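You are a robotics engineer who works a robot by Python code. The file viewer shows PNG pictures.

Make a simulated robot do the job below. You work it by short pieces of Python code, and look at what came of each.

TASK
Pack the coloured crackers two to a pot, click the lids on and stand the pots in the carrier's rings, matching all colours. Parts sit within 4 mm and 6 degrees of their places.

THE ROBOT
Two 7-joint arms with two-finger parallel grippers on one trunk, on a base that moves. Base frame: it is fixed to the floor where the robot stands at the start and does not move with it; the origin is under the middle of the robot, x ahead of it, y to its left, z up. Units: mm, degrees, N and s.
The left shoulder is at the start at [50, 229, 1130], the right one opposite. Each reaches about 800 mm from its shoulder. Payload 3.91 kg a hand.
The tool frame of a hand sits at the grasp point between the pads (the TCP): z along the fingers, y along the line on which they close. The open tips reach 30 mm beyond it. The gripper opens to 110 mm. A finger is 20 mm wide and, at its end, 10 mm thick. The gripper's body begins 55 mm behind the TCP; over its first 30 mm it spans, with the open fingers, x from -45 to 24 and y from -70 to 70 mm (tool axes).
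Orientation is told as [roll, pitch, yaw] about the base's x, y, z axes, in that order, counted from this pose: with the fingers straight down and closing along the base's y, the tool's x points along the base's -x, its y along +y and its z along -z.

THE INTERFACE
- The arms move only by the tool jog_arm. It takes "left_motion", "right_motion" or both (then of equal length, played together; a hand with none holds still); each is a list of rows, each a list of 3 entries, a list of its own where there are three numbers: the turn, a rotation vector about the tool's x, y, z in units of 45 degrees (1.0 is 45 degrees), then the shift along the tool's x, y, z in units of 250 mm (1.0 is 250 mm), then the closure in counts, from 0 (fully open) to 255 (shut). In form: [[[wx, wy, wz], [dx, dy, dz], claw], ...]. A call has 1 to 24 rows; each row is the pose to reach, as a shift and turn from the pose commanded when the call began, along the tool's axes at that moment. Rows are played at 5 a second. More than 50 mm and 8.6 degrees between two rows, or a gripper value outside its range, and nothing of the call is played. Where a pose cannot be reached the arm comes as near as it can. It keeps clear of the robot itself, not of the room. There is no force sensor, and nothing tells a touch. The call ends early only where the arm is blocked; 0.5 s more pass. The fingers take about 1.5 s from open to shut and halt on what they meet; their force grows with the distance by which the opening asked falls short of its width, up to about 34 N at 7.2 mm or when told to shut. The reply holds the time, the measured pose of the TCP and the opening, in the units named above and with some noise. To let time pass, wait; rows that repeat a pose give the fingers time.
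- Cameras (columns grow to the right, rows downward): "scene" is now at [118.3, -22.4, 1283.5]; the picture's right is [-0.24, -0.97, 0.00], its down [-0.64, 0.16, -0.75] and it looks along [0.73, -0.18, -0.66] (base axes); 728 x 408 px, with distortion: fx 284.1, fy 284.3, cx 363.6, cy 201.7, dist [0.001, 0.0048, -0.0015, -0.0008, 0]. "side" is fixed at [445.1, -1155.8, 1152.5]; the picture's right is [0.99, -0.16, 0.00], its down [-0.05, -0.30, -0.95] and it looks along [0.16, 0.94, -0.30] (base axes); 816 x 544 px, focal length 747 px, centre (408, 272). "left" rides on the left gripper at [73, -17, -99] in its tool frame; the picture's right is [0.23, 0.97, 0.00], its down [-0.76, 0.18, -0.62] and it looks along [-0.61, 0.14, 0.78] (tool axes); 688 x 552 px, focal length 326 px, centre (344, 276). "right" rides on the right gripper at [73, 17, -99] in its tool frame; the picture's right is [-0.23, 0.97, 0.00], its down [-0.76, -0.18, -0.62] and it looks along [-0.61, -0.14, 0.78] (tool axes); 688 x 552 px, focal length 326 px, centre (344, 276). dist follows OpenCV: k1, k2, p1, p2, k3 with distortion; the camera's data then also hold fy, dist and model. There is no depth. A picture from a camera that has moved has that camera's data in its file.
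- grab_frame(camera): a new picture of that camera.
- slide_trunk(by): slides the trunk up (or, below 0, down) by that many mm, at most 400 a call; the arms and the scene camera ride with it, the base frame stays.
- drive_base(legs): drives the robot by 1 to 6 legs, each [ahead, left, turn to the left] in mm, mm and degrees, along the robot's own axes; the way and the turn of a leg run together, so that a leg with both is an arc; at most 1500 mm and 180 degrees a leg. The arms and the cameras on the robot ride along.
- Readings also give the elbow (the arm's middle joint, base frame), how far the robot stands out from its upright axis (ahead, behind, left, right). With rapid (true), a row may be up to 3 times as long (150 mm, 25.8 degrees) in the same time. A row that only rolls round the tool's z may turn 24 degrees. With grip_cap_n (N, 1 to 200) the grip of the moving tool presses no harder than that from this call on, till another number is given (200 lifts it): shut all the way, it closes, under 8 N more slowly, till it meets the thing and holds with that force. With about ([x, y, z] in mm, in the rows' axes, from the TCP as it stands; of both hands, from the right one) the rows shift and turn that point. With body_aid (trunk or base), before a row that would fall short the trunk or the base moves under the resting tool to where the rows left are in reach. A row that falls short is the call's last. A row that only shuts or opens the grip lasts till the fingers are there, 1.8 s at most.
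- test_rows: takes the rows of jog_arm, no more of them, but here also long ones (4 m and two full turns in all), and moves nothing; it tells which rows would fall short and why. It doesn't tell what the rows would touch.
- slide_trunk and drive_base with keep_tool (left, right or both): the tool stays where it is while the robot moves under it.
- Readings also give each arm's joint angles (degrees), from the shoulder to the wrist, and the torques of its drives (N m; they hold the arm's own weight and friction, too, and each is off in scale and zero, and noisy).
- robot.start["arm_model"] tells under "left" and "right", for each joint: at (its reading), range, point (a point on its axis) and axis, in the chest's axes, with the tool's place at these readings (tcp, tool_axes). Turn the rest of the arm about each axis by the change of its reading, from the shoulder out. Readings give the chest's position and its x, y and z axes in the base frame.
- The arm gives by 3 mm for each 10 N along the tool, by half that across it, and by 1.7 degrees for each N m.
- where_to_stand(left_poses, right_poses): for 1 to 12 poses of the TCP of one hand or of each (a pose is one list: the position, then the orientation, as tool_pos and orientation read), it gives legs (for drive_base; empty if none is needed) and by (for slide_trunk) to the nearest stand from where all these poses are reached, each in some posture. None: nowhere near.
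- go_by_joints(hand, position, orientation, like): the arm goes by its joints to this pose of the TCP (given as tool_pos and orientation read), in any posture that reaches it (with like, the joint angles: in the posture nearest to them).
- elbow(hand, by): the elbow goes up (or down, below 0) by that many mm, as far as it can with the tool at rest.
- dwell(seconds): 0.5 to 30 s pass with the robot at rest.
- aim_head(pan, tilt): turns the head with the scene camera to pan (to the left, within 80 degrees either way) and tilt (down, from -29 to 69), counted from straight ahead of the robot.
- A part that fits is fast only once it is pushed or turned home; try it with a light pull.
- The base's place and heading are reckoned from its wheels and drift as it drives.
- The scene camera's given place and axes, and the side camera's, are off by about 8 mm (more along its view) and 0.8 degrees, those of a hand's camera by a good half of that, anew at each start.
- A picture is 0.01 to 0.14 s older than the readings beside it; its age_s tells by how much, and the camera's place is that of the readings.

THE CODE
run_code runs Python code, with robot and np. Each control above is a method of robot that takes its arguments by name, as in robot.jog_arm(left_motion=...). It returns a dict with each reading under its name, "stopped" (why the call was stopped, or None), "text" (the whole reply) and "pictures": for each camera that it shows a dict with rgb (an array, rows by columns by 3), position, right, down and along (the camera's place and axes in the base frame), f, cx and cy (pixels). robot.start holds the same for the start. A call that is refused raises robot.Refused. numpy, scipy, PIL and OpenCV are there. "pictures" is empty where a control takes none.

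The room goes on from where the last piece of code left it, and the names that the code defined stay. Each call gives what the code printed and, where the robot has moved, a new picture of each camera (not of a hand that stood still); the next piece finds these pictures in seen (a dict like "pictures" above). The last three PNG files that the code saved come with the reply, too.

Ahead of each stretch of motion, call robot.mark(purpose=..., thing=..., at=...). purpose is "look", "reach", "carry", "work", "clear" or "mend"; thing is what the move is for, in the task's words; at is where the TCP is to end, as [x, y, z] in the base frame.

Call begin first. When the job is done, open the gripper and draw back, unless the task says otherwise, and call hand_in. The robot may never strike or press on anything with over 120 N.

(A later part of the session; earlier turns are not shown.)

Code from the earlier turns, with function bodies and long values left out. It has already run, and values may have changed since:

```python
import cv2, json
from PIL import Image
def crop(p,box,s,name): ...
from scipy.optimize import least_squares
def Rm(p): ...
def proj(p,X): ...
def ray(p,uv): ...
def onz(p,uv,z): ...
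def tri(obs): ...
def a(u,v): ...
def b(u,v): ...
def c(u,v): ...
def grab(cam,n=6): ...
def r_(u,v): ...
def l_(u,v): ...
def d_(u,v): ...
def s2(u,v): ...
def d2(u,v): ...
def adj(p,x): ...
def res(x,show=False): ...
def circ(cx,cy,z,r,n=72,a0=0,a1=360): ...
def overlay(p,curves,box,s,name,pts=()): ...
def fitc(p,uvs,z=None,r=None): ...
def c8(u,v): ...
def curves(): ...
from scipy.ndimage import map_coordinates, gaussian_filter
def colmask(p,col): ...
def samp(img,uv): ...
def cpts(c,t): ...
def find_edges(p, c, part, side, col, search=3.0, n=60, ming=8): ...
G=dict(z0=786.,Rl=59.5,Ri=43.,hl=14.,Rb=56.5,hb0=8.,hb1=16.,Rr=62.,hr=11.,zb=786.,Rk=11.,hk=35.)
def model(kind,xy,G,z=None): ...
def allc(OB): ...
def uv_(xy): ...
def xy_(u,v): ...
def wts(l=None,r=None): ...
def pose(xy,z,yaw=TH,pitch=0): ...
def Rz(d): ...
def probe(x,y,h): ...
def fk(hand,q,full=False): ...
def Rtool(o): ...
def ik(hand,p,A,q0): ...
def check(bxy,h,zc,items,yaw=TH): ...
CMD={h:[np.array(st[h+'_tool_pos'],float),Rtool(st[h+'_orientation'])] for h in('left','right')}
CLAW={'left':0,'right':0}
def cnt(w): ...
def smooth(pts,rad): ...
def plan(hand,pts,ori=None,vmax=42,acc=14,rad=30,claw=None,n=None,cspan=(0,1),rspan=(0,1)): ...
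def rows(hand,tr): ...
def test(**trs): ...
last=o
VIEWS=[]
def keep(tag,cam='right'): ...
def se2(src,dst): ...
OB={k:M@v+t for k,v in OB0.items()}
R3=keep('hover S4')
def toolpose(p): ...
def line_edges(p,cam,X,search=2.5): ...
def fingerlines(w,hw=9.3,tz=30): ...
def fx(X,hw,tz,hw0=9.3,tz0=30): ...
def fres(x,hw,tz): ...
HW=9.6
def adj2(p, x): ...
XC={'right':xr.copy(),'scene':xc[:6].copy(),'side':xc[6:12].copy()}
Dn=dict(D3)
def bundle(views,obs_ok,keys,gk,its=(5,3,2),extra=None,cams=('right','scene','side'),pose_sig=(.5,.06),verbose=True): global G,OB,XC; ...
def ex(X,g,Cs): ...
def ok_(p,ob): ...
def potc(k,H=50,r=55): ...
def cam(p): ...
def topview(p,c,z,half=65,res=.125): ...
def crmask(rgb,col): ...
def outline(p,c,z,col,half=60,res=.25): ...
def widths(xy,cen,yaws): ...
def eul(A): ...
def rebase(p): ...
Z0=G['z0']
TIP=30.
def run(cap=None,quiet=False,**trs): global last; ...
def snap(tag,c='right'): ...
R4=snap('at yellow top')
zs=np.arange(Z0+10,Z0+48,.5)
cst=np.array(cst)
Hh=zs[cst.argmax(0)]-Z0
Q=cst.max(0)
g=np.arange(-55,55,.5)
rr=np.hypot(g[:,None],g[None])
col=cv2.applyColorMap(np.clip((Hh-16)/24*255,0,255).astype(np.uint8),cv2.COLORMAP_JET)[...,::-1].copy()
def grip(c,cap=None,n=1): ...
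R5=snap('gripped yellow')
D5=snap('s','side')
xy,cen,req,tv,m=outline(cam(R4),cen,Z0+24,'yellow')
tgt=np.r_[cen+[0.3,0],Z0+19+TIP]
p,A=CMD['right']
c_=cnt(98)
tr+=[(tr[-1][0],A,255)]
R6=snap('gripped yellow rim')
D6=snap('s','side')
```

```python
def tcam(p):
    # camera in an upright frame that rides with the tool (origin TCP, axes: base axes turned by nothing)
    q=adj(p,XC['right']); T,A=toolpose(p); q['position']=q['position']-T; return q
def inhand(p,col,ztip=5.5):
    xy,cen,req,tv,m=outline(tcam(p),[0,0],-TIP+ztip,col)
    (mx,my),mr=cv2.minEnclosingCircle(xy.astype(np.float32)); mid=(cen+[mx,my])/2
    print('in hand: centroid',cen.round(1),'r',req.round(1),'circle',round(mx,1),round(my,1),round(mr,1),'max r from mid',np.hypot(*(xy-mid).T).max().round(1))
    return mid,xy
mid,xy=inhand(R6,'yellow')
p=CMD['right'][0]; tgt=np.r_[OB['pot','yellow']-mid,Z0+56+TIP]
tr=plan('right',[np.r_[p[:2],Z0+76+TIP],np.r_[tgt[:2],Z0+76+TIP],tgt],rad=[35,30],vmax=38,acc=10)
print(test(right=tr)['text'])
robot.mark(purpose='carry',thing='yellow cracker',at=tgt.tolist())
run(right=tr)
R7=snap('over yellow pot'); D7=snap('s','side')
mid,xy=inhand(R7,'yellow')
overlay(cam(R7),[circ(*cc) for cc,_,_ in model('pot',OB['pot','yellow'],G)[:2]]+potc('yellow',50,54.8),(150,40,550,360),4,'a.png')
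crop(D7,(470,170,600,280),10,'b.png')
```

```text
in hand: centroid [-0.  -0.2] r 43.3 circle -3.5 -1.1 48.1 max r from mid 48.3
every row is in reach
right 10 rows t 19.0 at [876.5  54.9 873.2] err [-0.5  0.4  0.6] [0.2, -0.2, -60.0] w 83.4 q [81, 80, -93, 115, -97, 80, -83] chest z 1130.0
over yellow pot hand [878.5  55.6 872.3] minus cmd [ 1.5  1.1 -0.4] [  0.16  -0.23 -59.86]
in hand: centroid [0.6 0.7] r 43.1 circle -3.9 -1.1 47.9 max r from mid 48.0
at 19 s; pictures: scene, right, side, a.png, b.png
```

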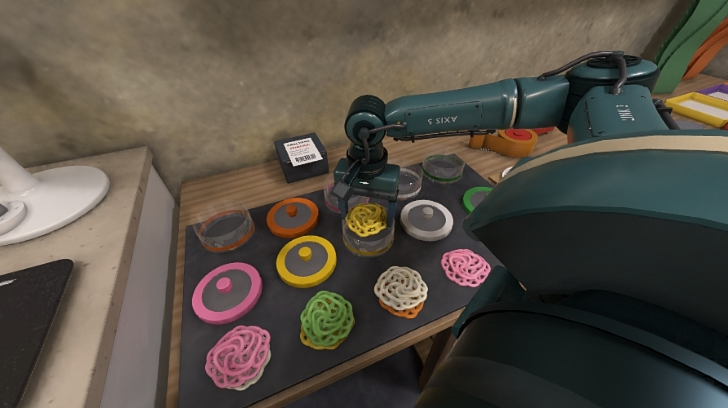

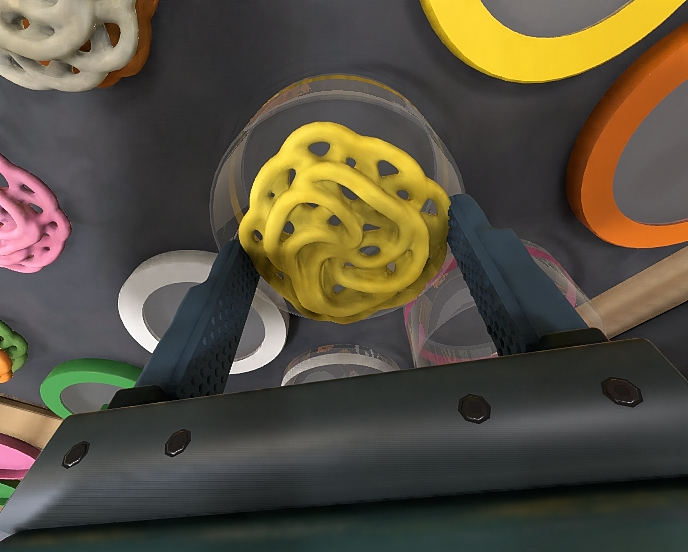

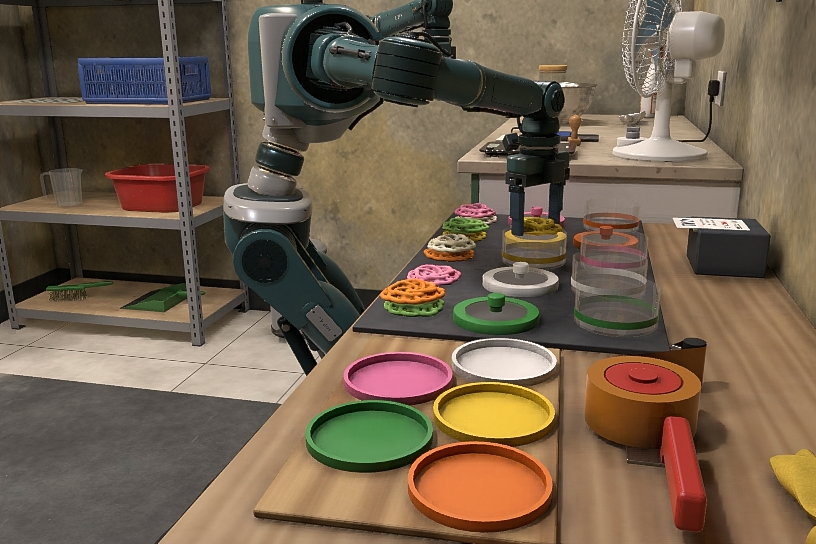

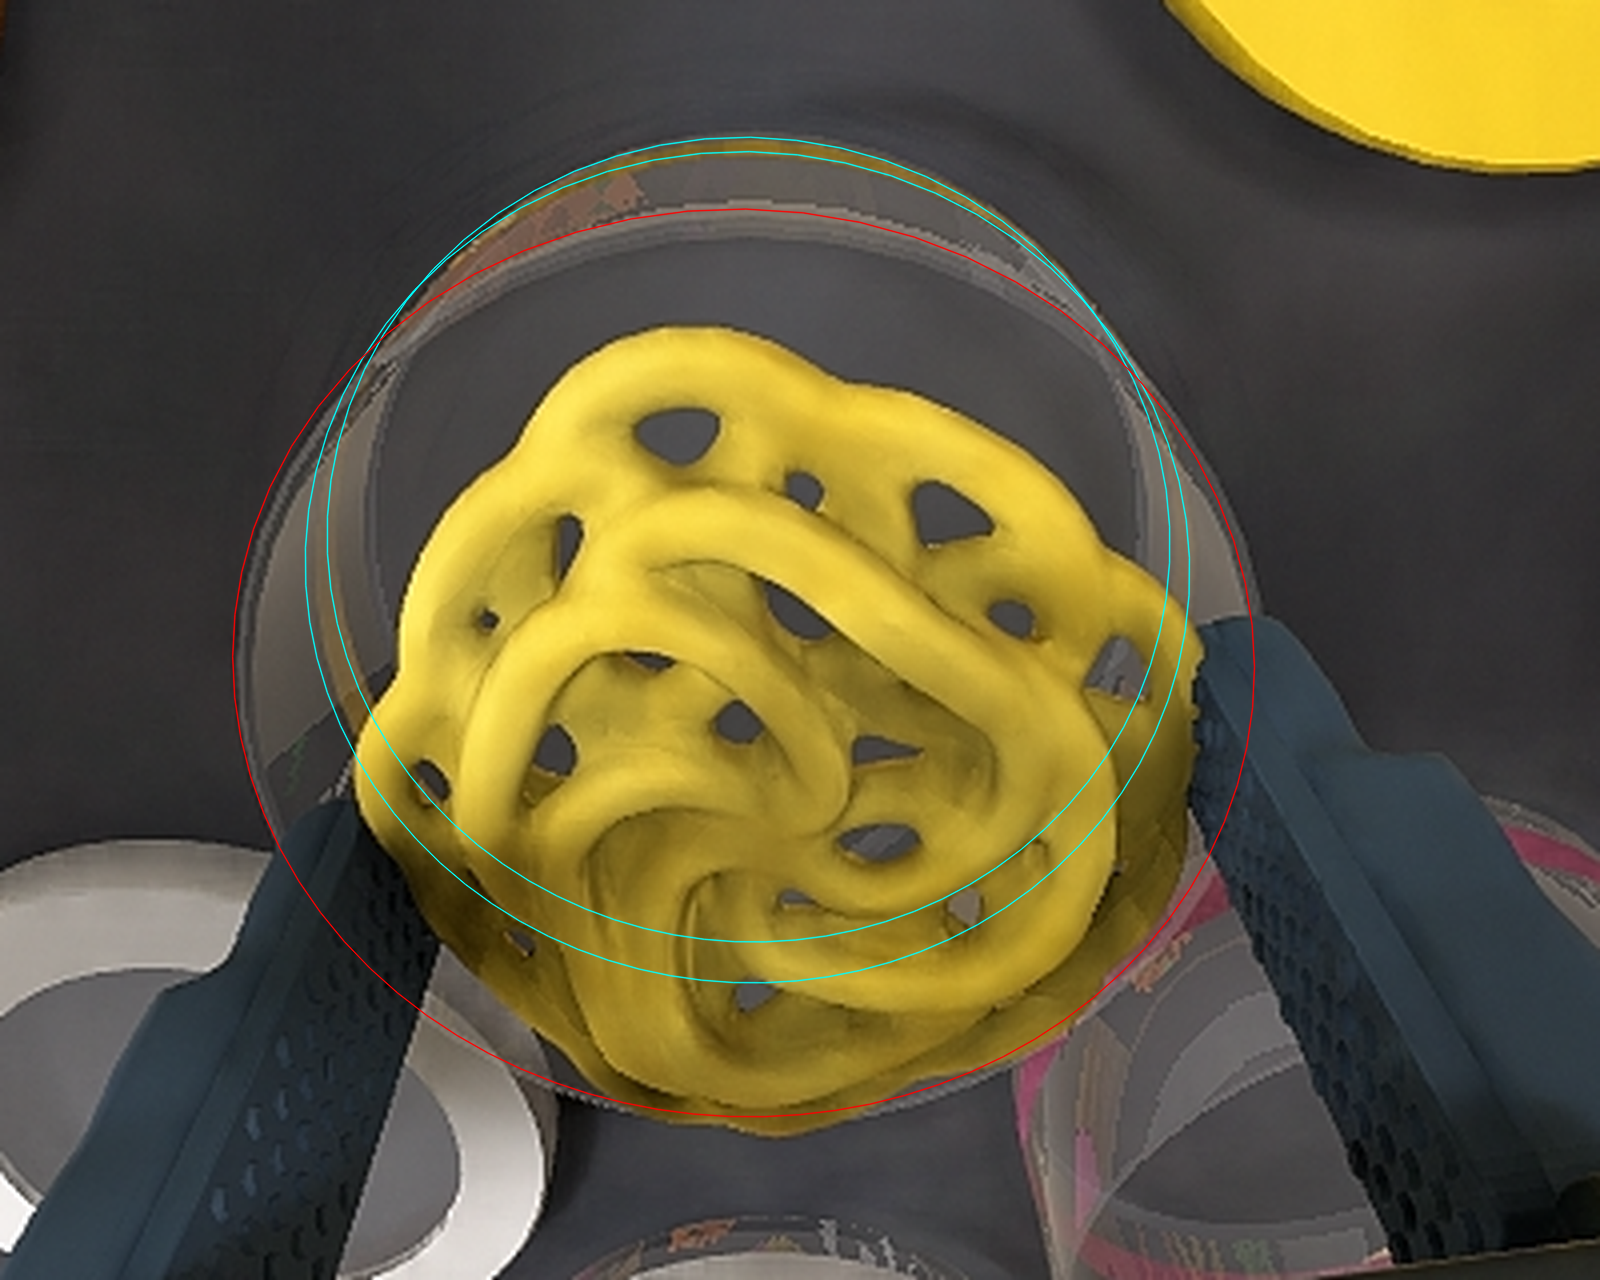

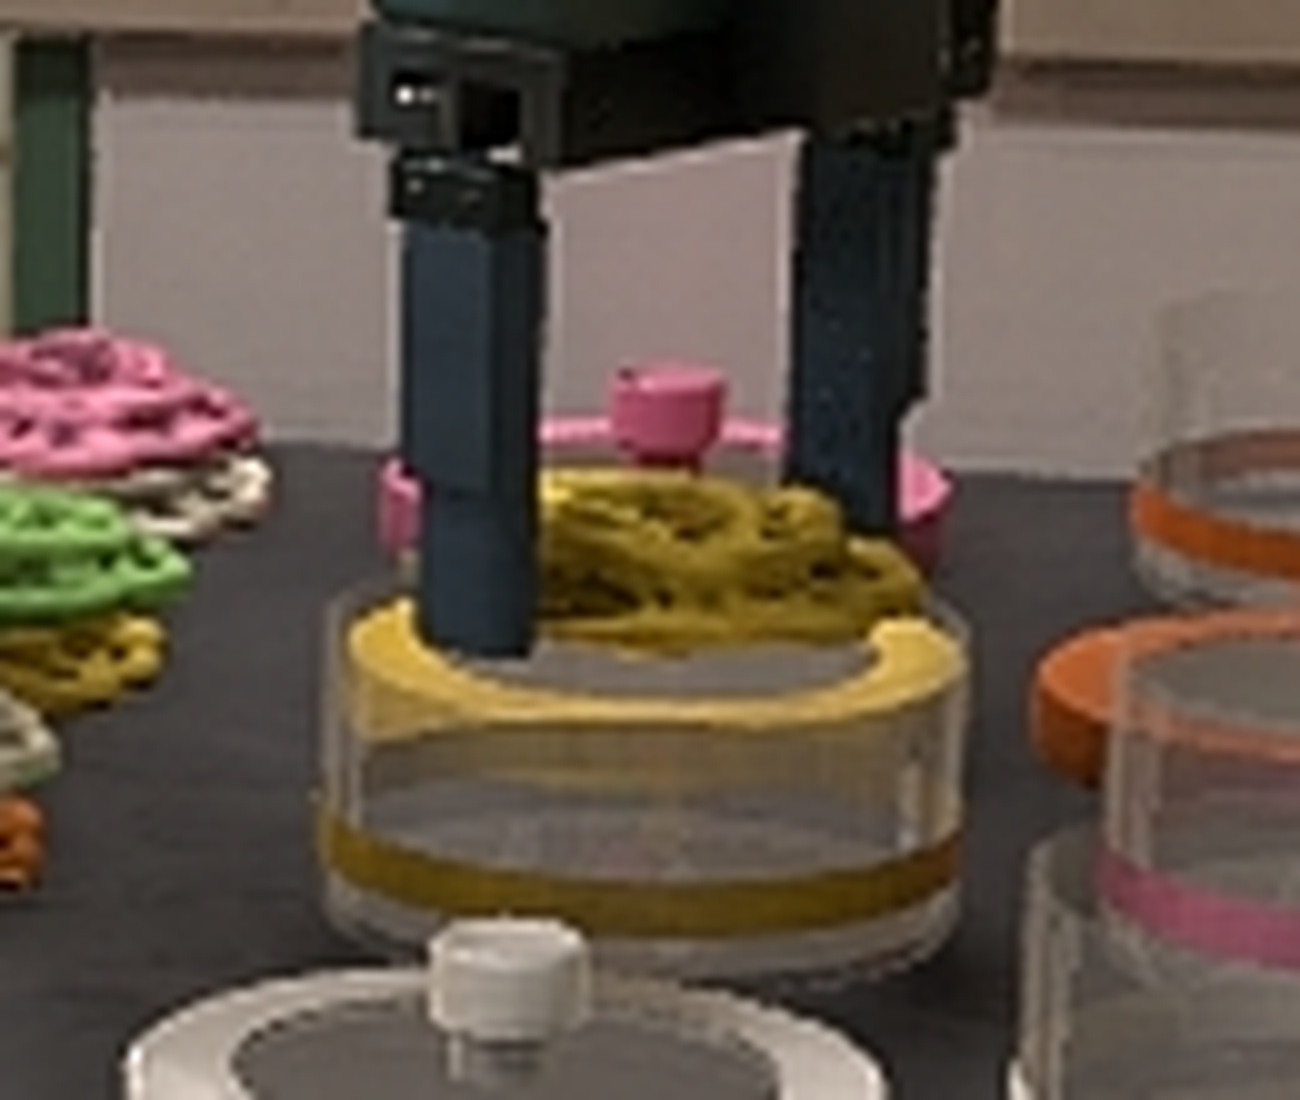

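```python
S7=snap('sc','scene')
tgt=np.r_[OB['pot','yellow']-mid,Z0+51.5+TIP]
tr=plan('right',[tgt],vmax=8,acc=5); tr+=[(tr[-1][0],tr[-1][1],cnt(100))]
run(right=tr)
R8=snap('released yellow'); D8=snap('s','side')
overlay(cam(R8),potc('yellow',50,54.8),(150,40,550,360),3.5,'a.png')
crop(D8,(470,170,600,280),8,'b.png')
```

```text
right 2 rows t 19.7 at [875.9  54.7 869. ] err [-1.   0.7  0.9] [0.3, -0.2, -60.0] w 100.7 q [80, 80, -93, 115, -97, 79, -83] chest z 1130.0
released yellow hand [877.9  55.6 866.7] minus cmd [ 1.   1.5 -1.4] [  0.27  -0.37 -59.92]
at 20 s; pictures: scene, right, side, a.png, b.png
```

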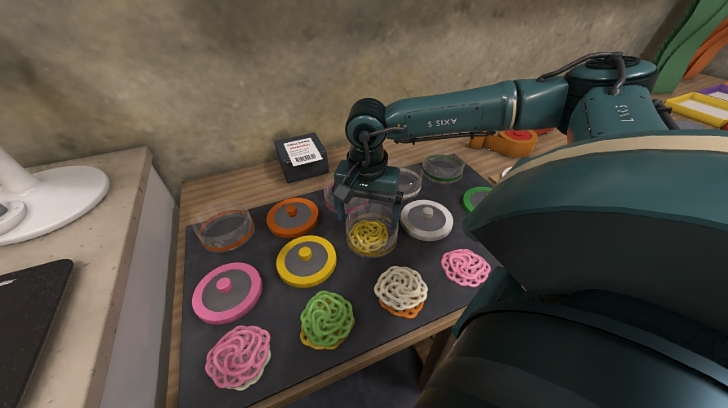

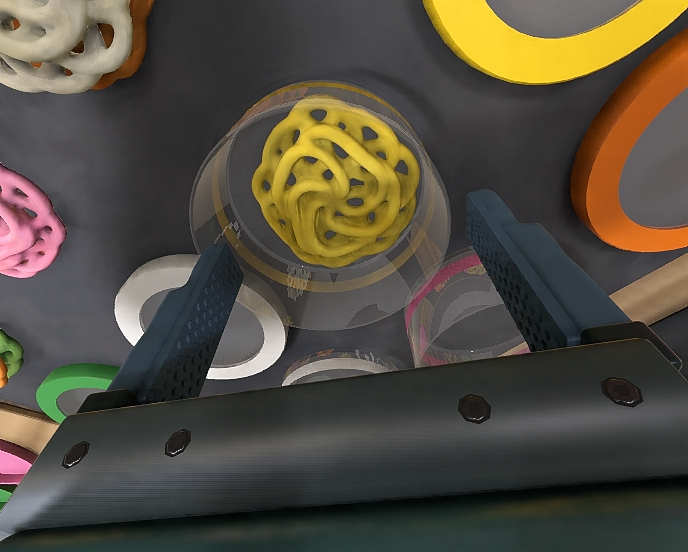

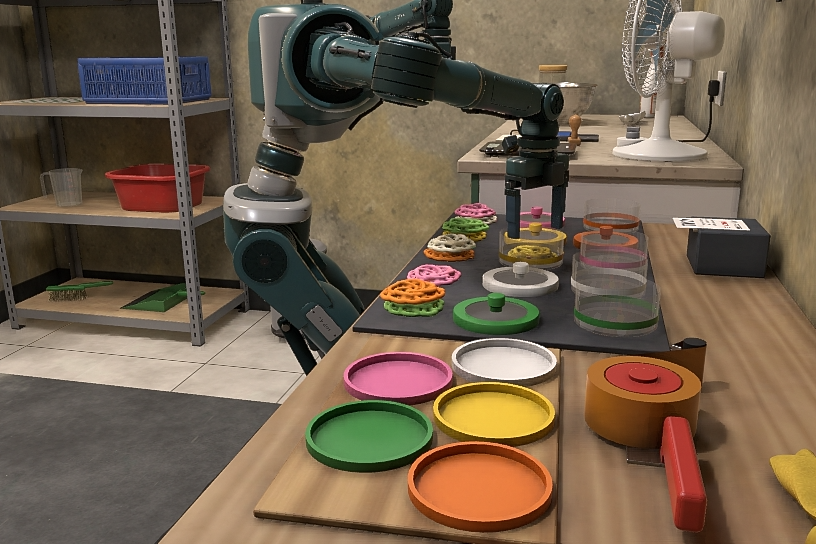

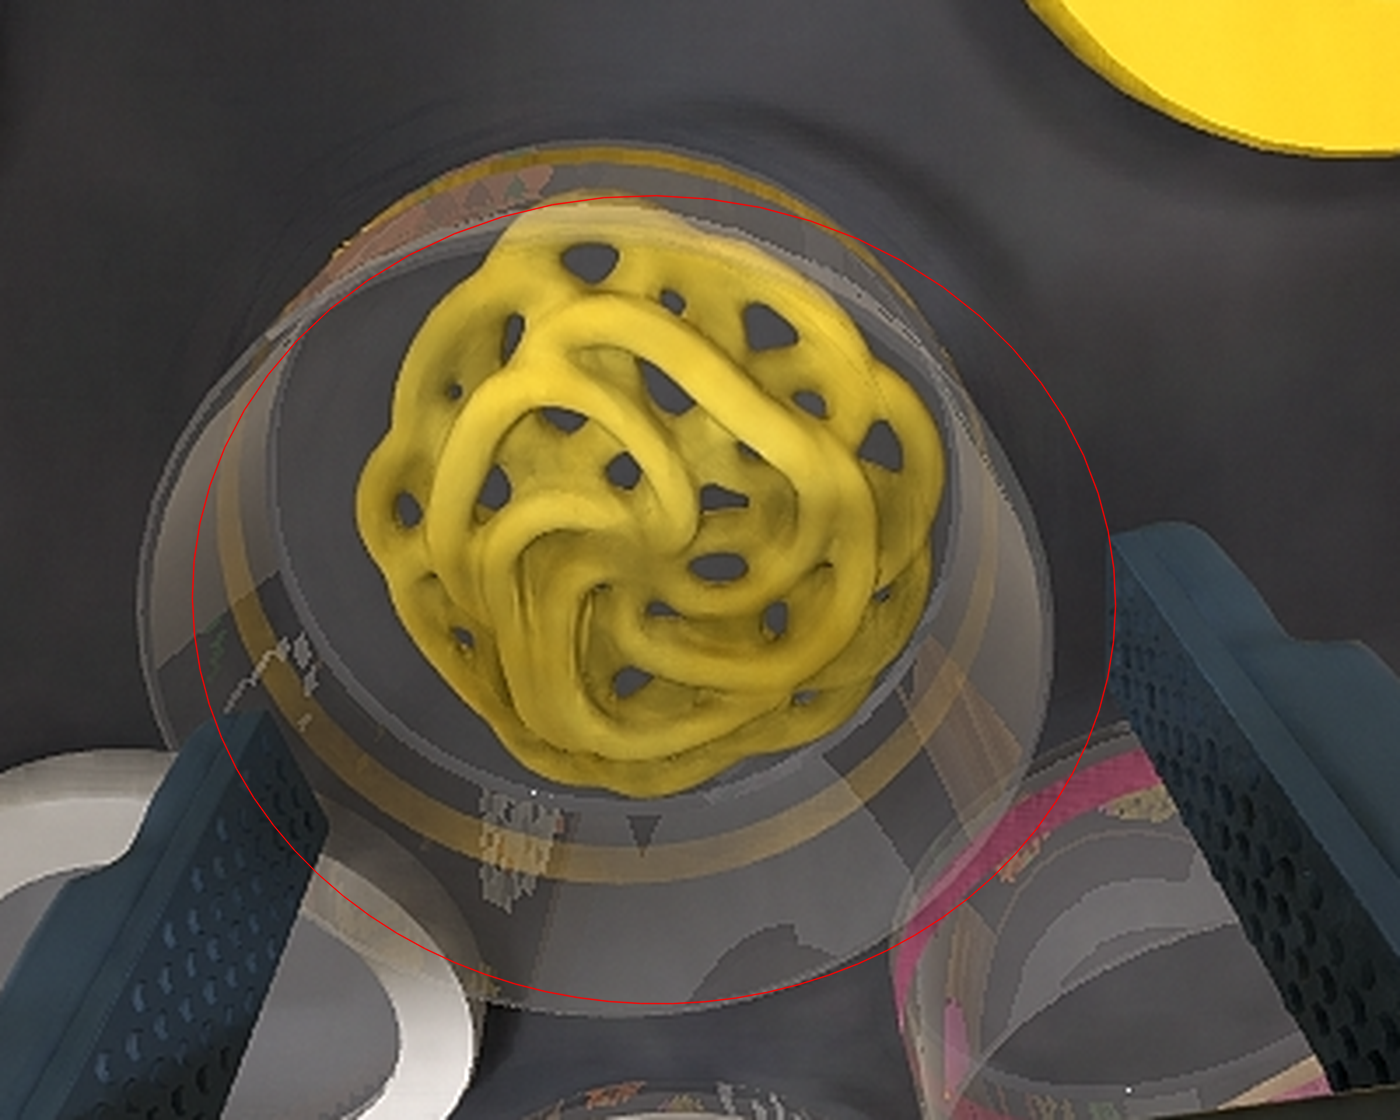

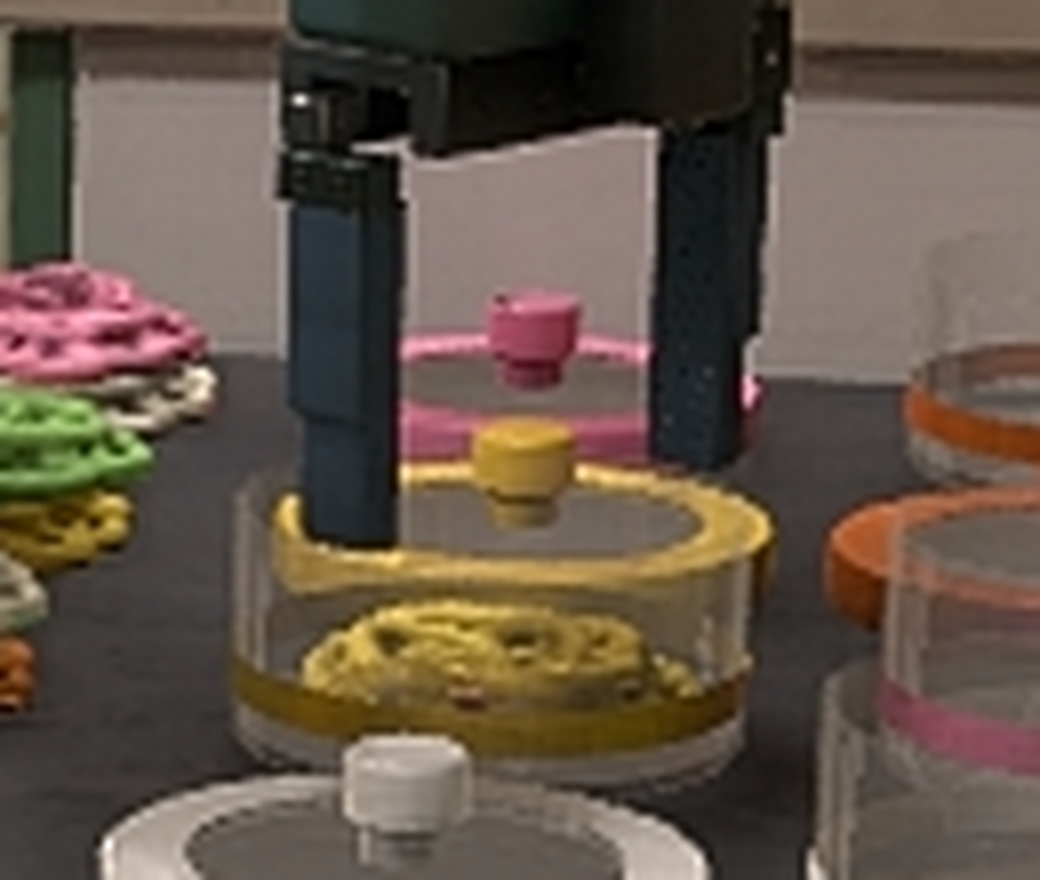

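```python
def camc(p,T=None):
    # hand camera placed by the commanded pose (less noisy than the given place)
    q=adj(p,XC['right']); T0,A=toolpose(p); q['position']=q['position']-T0+(p['cmd'] if T is None else T); return q
def gen_edges(p,c,search=3.,n=120,ming=5,sign=0):
    if '_f' not in p: p['_f']=p['rgb'].astype(float)
    t=np.linspace(0,2*np.pi,n,endpoint=False); uv=proj(p,cpts(c,t)); tg=proj(p,cpts(c,t+.01))-uv; tg/=np.linalg.norm(tg,axis=1)[:,None]
    nr=np.stack([tg[:,1],-tg[:,0]],1); nr*=np.sign(((proj(p,cpts((c[0],c[1],c[2],c[3]-1),t))-uv)*nr).sum(1))[:,None]
    s=np.arange(-search,search+.01,.125); Q=uv[:,None]+s[None,:,None]*nr[:,None]; N=nr[:,None]; T_=tg[:,None]
    dd=np.mean([samp(p['_f'],Q+.7*N+k*T_)-samp(p['_f'],Q-.7*N+k*T_) for k in(-2,-1,0,1,2)],0)
    g=np.linalg.norm(dd,axis=2) if sign==0 else np.clip(sign*dd.sum(2)/1.73,0,None)
    i=g.argmax(1); ar=np.arange(n); w=np.clip(g-.6*g[ar,i][:,None],0,None)*(np.abs(s[None]-s[i][:,None])<=1.25); so=(w*s).sum(1)/(w.sum(1)+1e-9)
    H,W=p['rgb'].shape[:2]
    ok=(g[ar,i]>ming)&(np.abs(so)<search-.3)&(uv[:,0]>5)&(uv[:,0]<W-5)&(uv[:,1]>5)&(uv[:,1]<H-5)
    return t[ok],(uv+so[:,None]*nr)[ok],nr[ok]
R8['cmd']=CMD['right'][0].copy(); q8=camc(R8)
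def k35(u,v): return (150+u/3.5-.5,40+v/3.5-.5)
rim=[k35(*x) for x in [(137,600),(1053,640),(650,1016),(200,400),(1010,490),(1020,790),(800,985),(165,730)]]
floor_=[k35(*x) for x in [(590,141),(400,195),(780,190)]]
for H in (48,50,52,54): print(H,fitc(q8,rim,Z0+H))
bandin=[k35(*x) for x in [(650,882),(650,846)]]
for H in (50,52):
    c_=list(fitc(q8,rim,Z0+H)[0]); c_=(c_[0],c_[1],Z0+H,c_[2])
    for _ in range(3):
        t_,uv,nr=gen_edges(q8,c_,2.5,sign=1)
        oo=least_squares(lambda x:((proj(q8,cpts((x[0],x[1],Z0+H,x[2]),t_))-uv)*nr).sum(1),[c_[0],c_[1],c_[3]],loss='cauchy',f_scale=.5); c_=(oo.x[0],oo.x[1],Z0+H,oo.x[2])
    print(H,np.round(c_,1),len(t_),np.median(np.abs(oo.fun)).round(2))
xy,cen8,req,tv,m=outline(q8,c_[:2],Z0+8,'yellow'); print('cracker',cen8.round(1),req,cv2.minEnclosingCircle(xy.astype(np.float32)))
overlay(q8,[circ(*c_),(circ(c_[0],c_[1],Z0+G['hb0'],G['Rb']),(255,0,0)),(circ(c_[0],c_[1],Z0+G['hb1'],G['Rb']),(255,0,0)),(circ(c_[0],c_[1],Z0,c_[3]),(0,255,0))],(180,70,480,340),5,'a.png')
```

```text
48 (array([868.9,  45.1,  56.5]), np.float64(0.8))
50 (array([868.7,  46.4,  55.6]), np.float64(0.7))
52 (array([868.4,  47.7,  54.7]), np.float64(0.7))
54 (array([868.2,  49. ,  53.8]), np.float64(0.7))
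50 [868.6  46.9 836.6  55.7] 106 0.15
52 [868.4  48.2 838.6  54.8] 106 0.15
cracker [873.5  51.4] 44.43664573944864 ((869.9971313476562, 50.558406829833984), 48.225364685058594)
at 20 s; pictures: a.png
```

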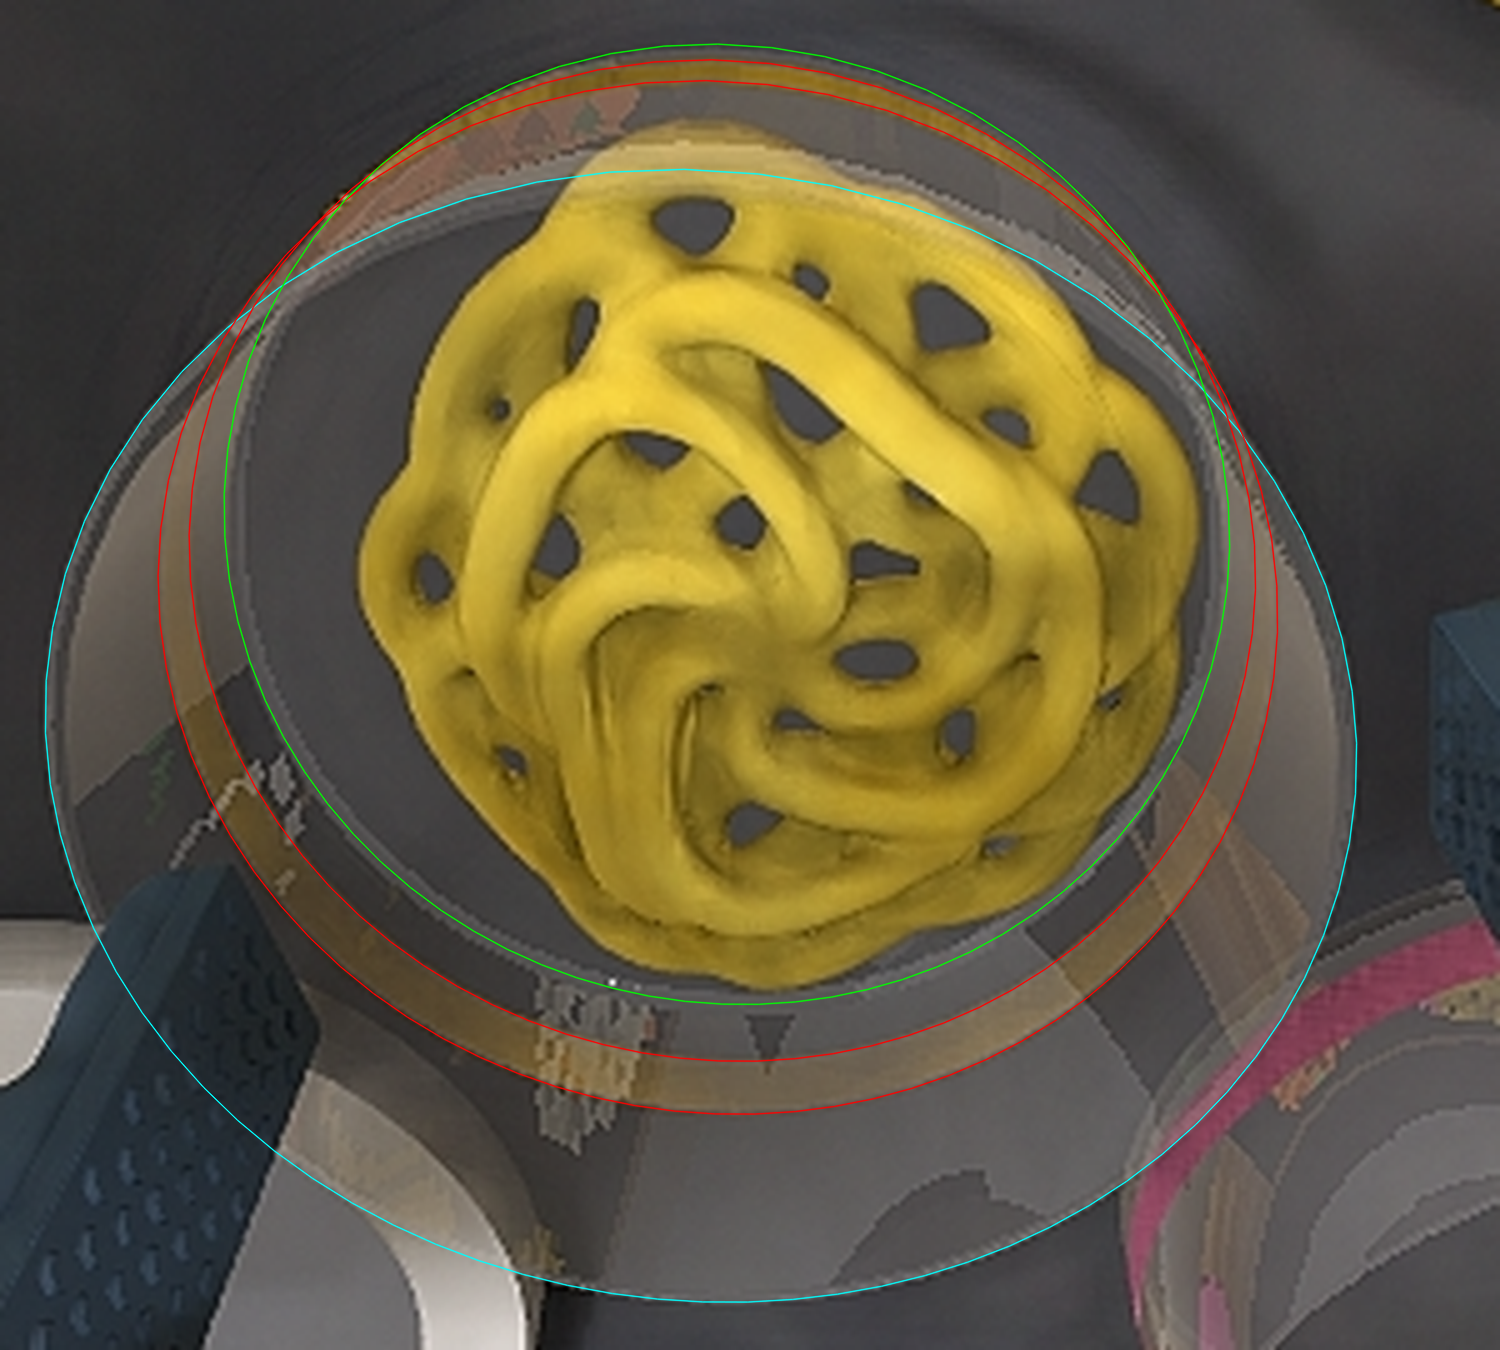

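```python
HP=52.; OB['pot','yellow']=np.array([868.4,48.2])
def snap(tag,c='right'):
    p=dict(robot.grab_frame(camera=c)['pictures'][c]); p['tag']=tag; p['cam']=c; p['w']=last['right_gripper_width']; p['cmd']=CMD['right'][0].copy()
    if c=='right':
        VIEWS.append(p); T,A=toolpose(p); print(tag,'cam hand minus cmd',(T-CMD['right'][0]).round(1),eul(A).round(2))
    if c=='side': p['position']=Dn['position']
    return p
ey=CMD['right'][1][:2,1]; p=CMD['right'][0]
tgt=np.r_[OB['pot','yellow']-24.6*ey,Z0+20+TIP]
robot.mark(purpose='mend',thing='yellow cracker off the middle of its pot',at=tgt.tolist())
up=np.r_[p[:2],Z0+63+TIP]; ov=np.r_[tgt[:2],Z0+63+TIP]
tr=plan('right',[up,ov,np.r_[tgt[:2],Z0+59+TIP]],rad=[5,4],vmax=9,acc=5,claw=cnt(65.5),cspan=(.2,.6))
run(right=tr)
R9=snap('over wall'); q=camc(R9)
T,A=CMD['right']
overlay(q,[circ(*OB['pot','yellow'],Z0+HP,54.8)]+[(T+X@A.T-[0,0,7],(255,0,0)) for X in fingerlines(R9['w'],HW)[::3]],(180,50,560,340),4,'a.png')
```

```text
right 7 rows t 21.6 at [844.8  35.5 876. ] err [-2.3 -0.4  0.4] [0.5, -0.3, -60.0] w 77.1 q [80, 87, -92, 120, -97, 79, -86] chest z 1130.0
over wall cam hand minus cmd [ 1.4  0.7 -0.6] [  0.38  -0.35 -59.83]
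at 22 s; pictures: scene, right, side, a.png
```

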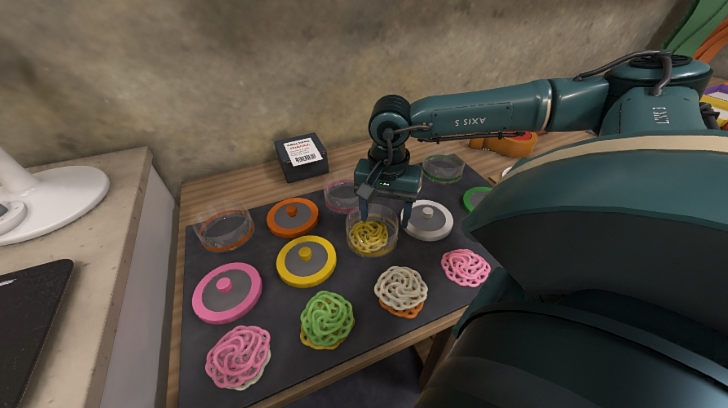

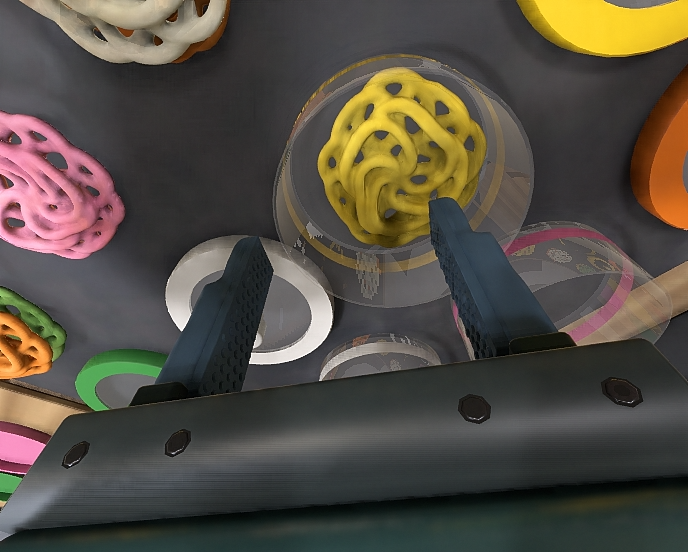

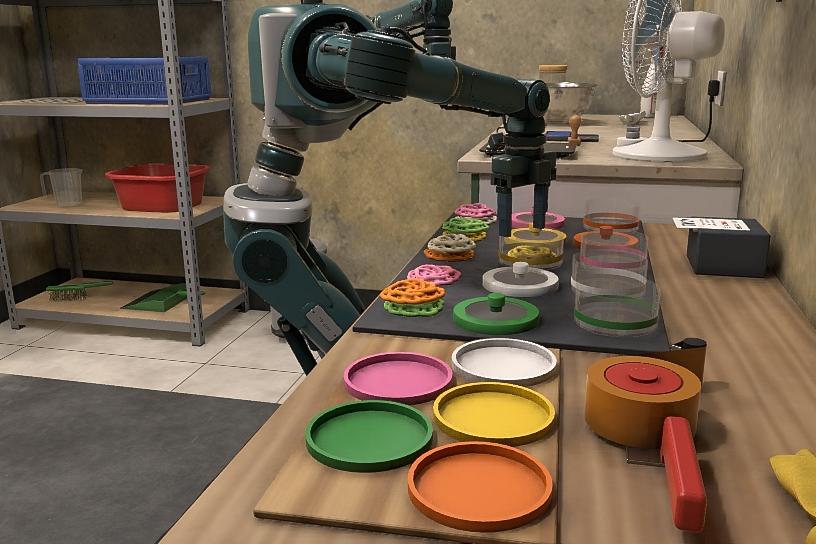

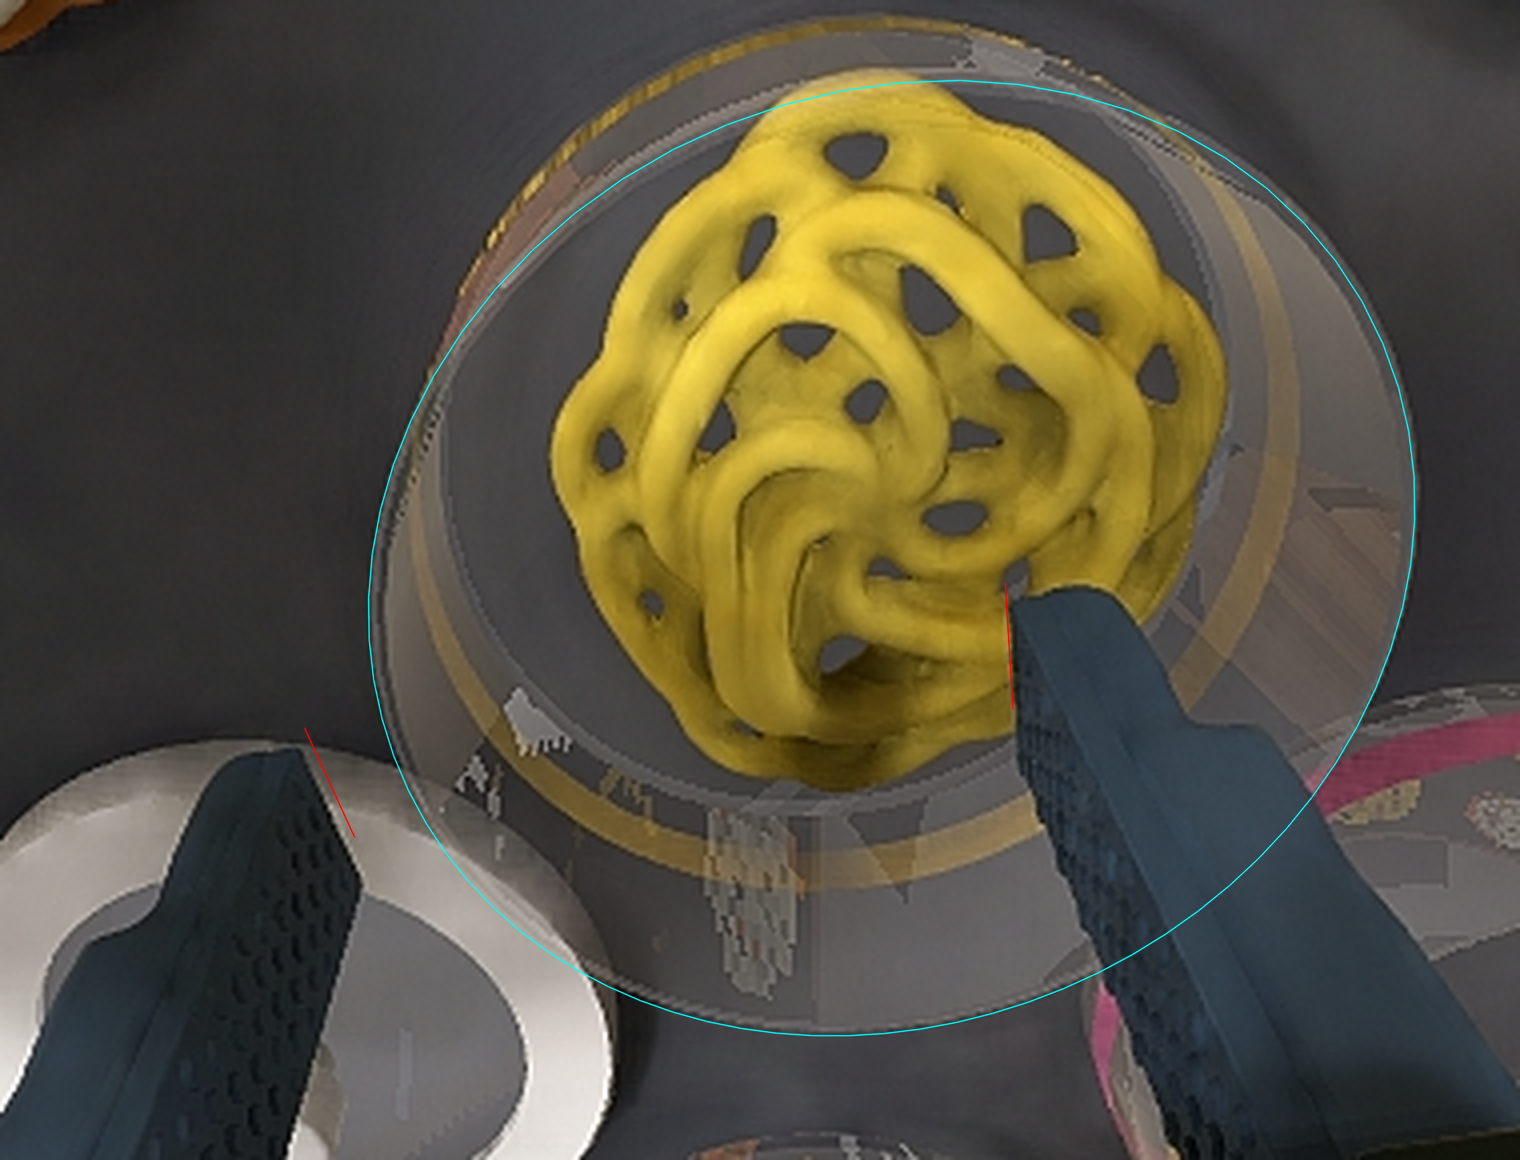

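```python
run(right=plan('right',[tgt],vmax=14,acc=5))
R10=snap('on cracker'); q=camc(R10)
def fitrim(q,c0,H=None,r=54.8,free_r=False,sr=(6,3,2)):
    H=Z0+HP if H is None else H; c_=(c0[0],c0[1],H,r)
    for s_ in sr:
        t_,uv,nr=gen_edges(q,c_,s_,sign=1)
        oo=least_squares(lambda x:np.r_[((proj(q,cpts((x[0],x[1],x[2],r),t_))-uv)*nr).sum(1),(x[2]-H)*(.01 if free_r else 50)],c_[:3],loss='cauchy',f_scale=.6); c_=(*oo.x,r)
    return np.array(c_[:3]),len(t_),(np.abs(oo.fun)<.5).sum()
print(fitrim(q,OB['pot','yellow'],free_r=True), fitrim(camc(R9),OB['pot','yellow'],free_r=True))
crop(R10,(180,80,560,400),3.5,'a.png')
```

```text
right 5 rows t 23.3 at [846.5  35.9 839.4] err [-0.6  0.   2.8] [0.6, -0.3, -59.8] w 65.1 q [76, 85, -95, 118, -101, 73, -85] chest z 1131.4
on cracker cam hand minus cmd [0.7 2.4 2.1] [  0.51  -0.37 -59.83]
(array([867.90014409,  47.90990759, 835.65199922]), 96, np.int64(85)) (array([868.3973929 ,  48.9172259 , 838.34045899]), 103, np.int64(77))
at 23 s; pictures: scene, right, side, a.png
```

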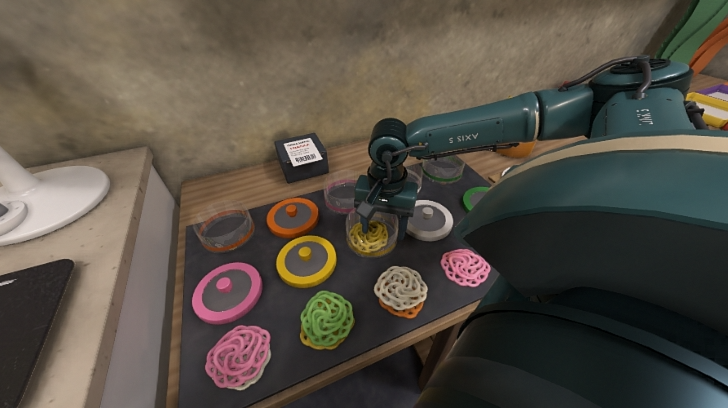

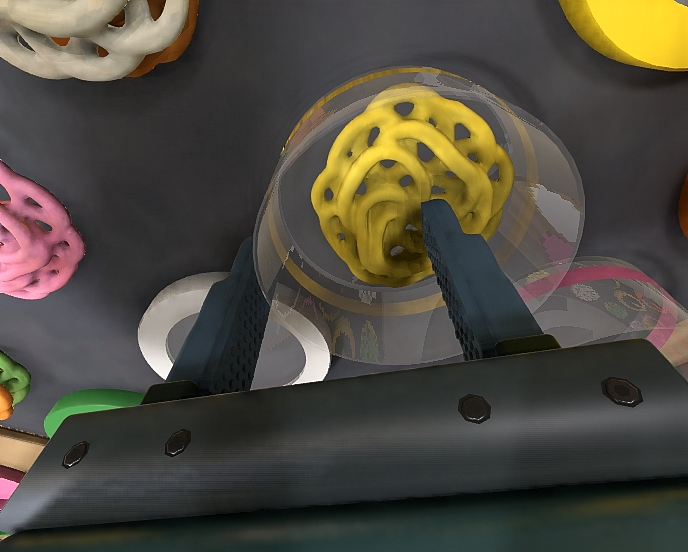

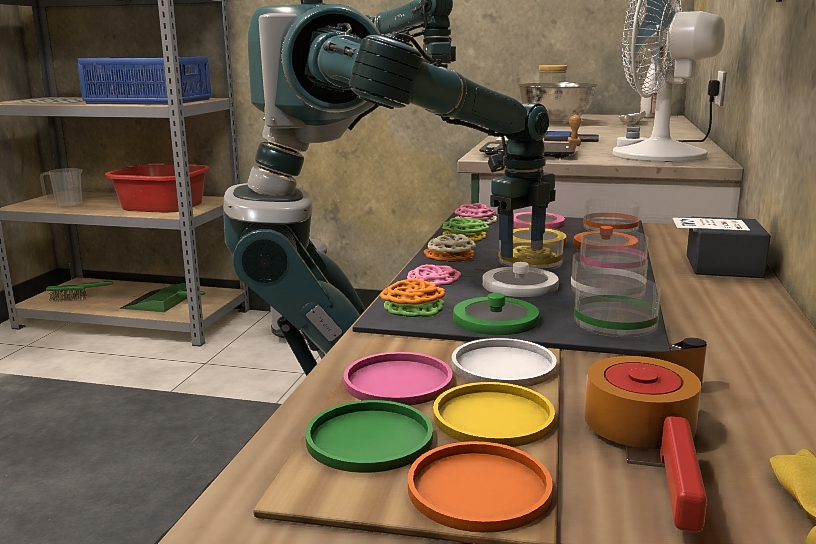

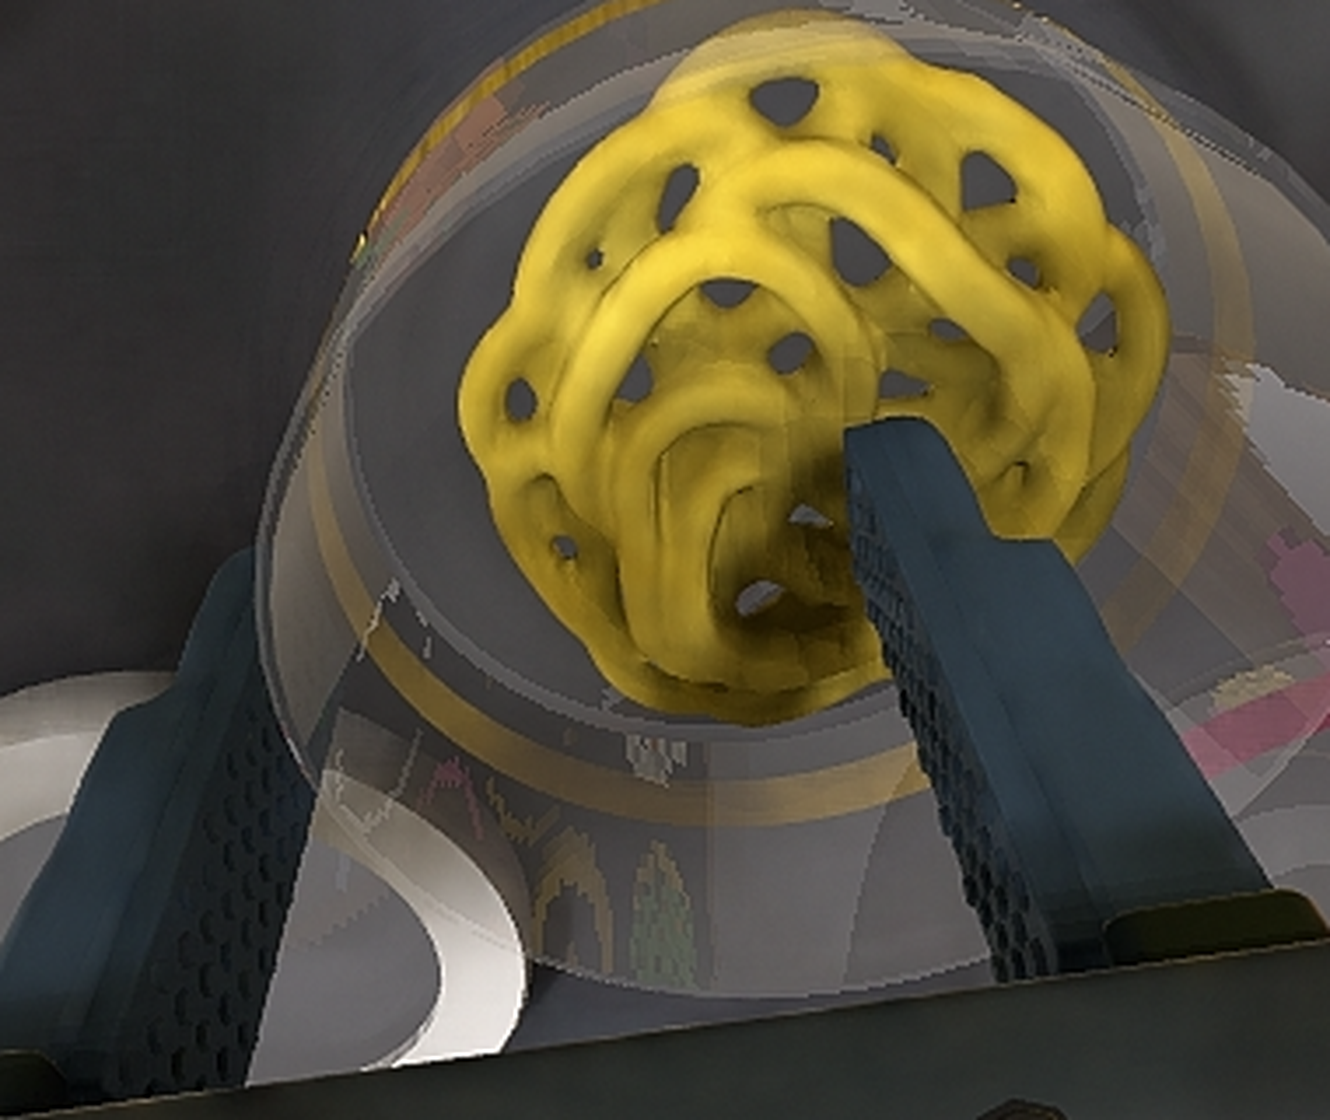

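```python
p,A=CMD['right']; p2=p+[0,0,1.6]
run(cap=9,right=[(p2,A,CLAW['right']),(p2,A,cnt(65.1-8.5)-1)])
R11=snap('slid'); q=camc(R11)
c_,n1,n2=fitrim(q,OB['pot','yellow'],H=Z0+HP-1,free_r=True); print(c_,n1,n2)
q['position']=q['position']+[0,0,Z0+HP-c_[2]]
xy,cen11,req,tv,m=outline(q,c_[:2],Z0+10,'yellow')
xy8,cen8,req8,tv8,m8=outline(q8,[868.4,48.2],Z0+10,'yellow'); print(cen8-[868.4,48.2],req8)
a_=topview(q,c_[:2],Z0+10,60,.15); b_=topview(q8,[868.4,48.2],Z0+10,60,.15)
im=np.hstack([b_,a_]).copy()
for cx in(400,1200): cv2.circle(im,(cx,400),int(53.2/.15),(0,255,255),1); cv2.drawMarker(im,(cx,400),(255,0,0),cv2.MARKER_CROSS,30,1)
Image.fromarray(im).save('a.png')
```

```text
right 2 rows t 24.1 at [846.7  36.3 840.1] err [-0.4  0.4  1.9] [0.3, -0.4, -59.6] w 59.2 q [76, 85, -95, 118, -101, 74, -85] chest z 1131.2
slid cam hand minus cmd [2.  2.  1.7] [  0.31  -0.47 -59.78]
[868.60877261  48.70963775 837.07449404] 103 83
[4.81155574 4.08961119] 43.89158363841479
at 24 s; pictures: scene, right, side, a.png
```

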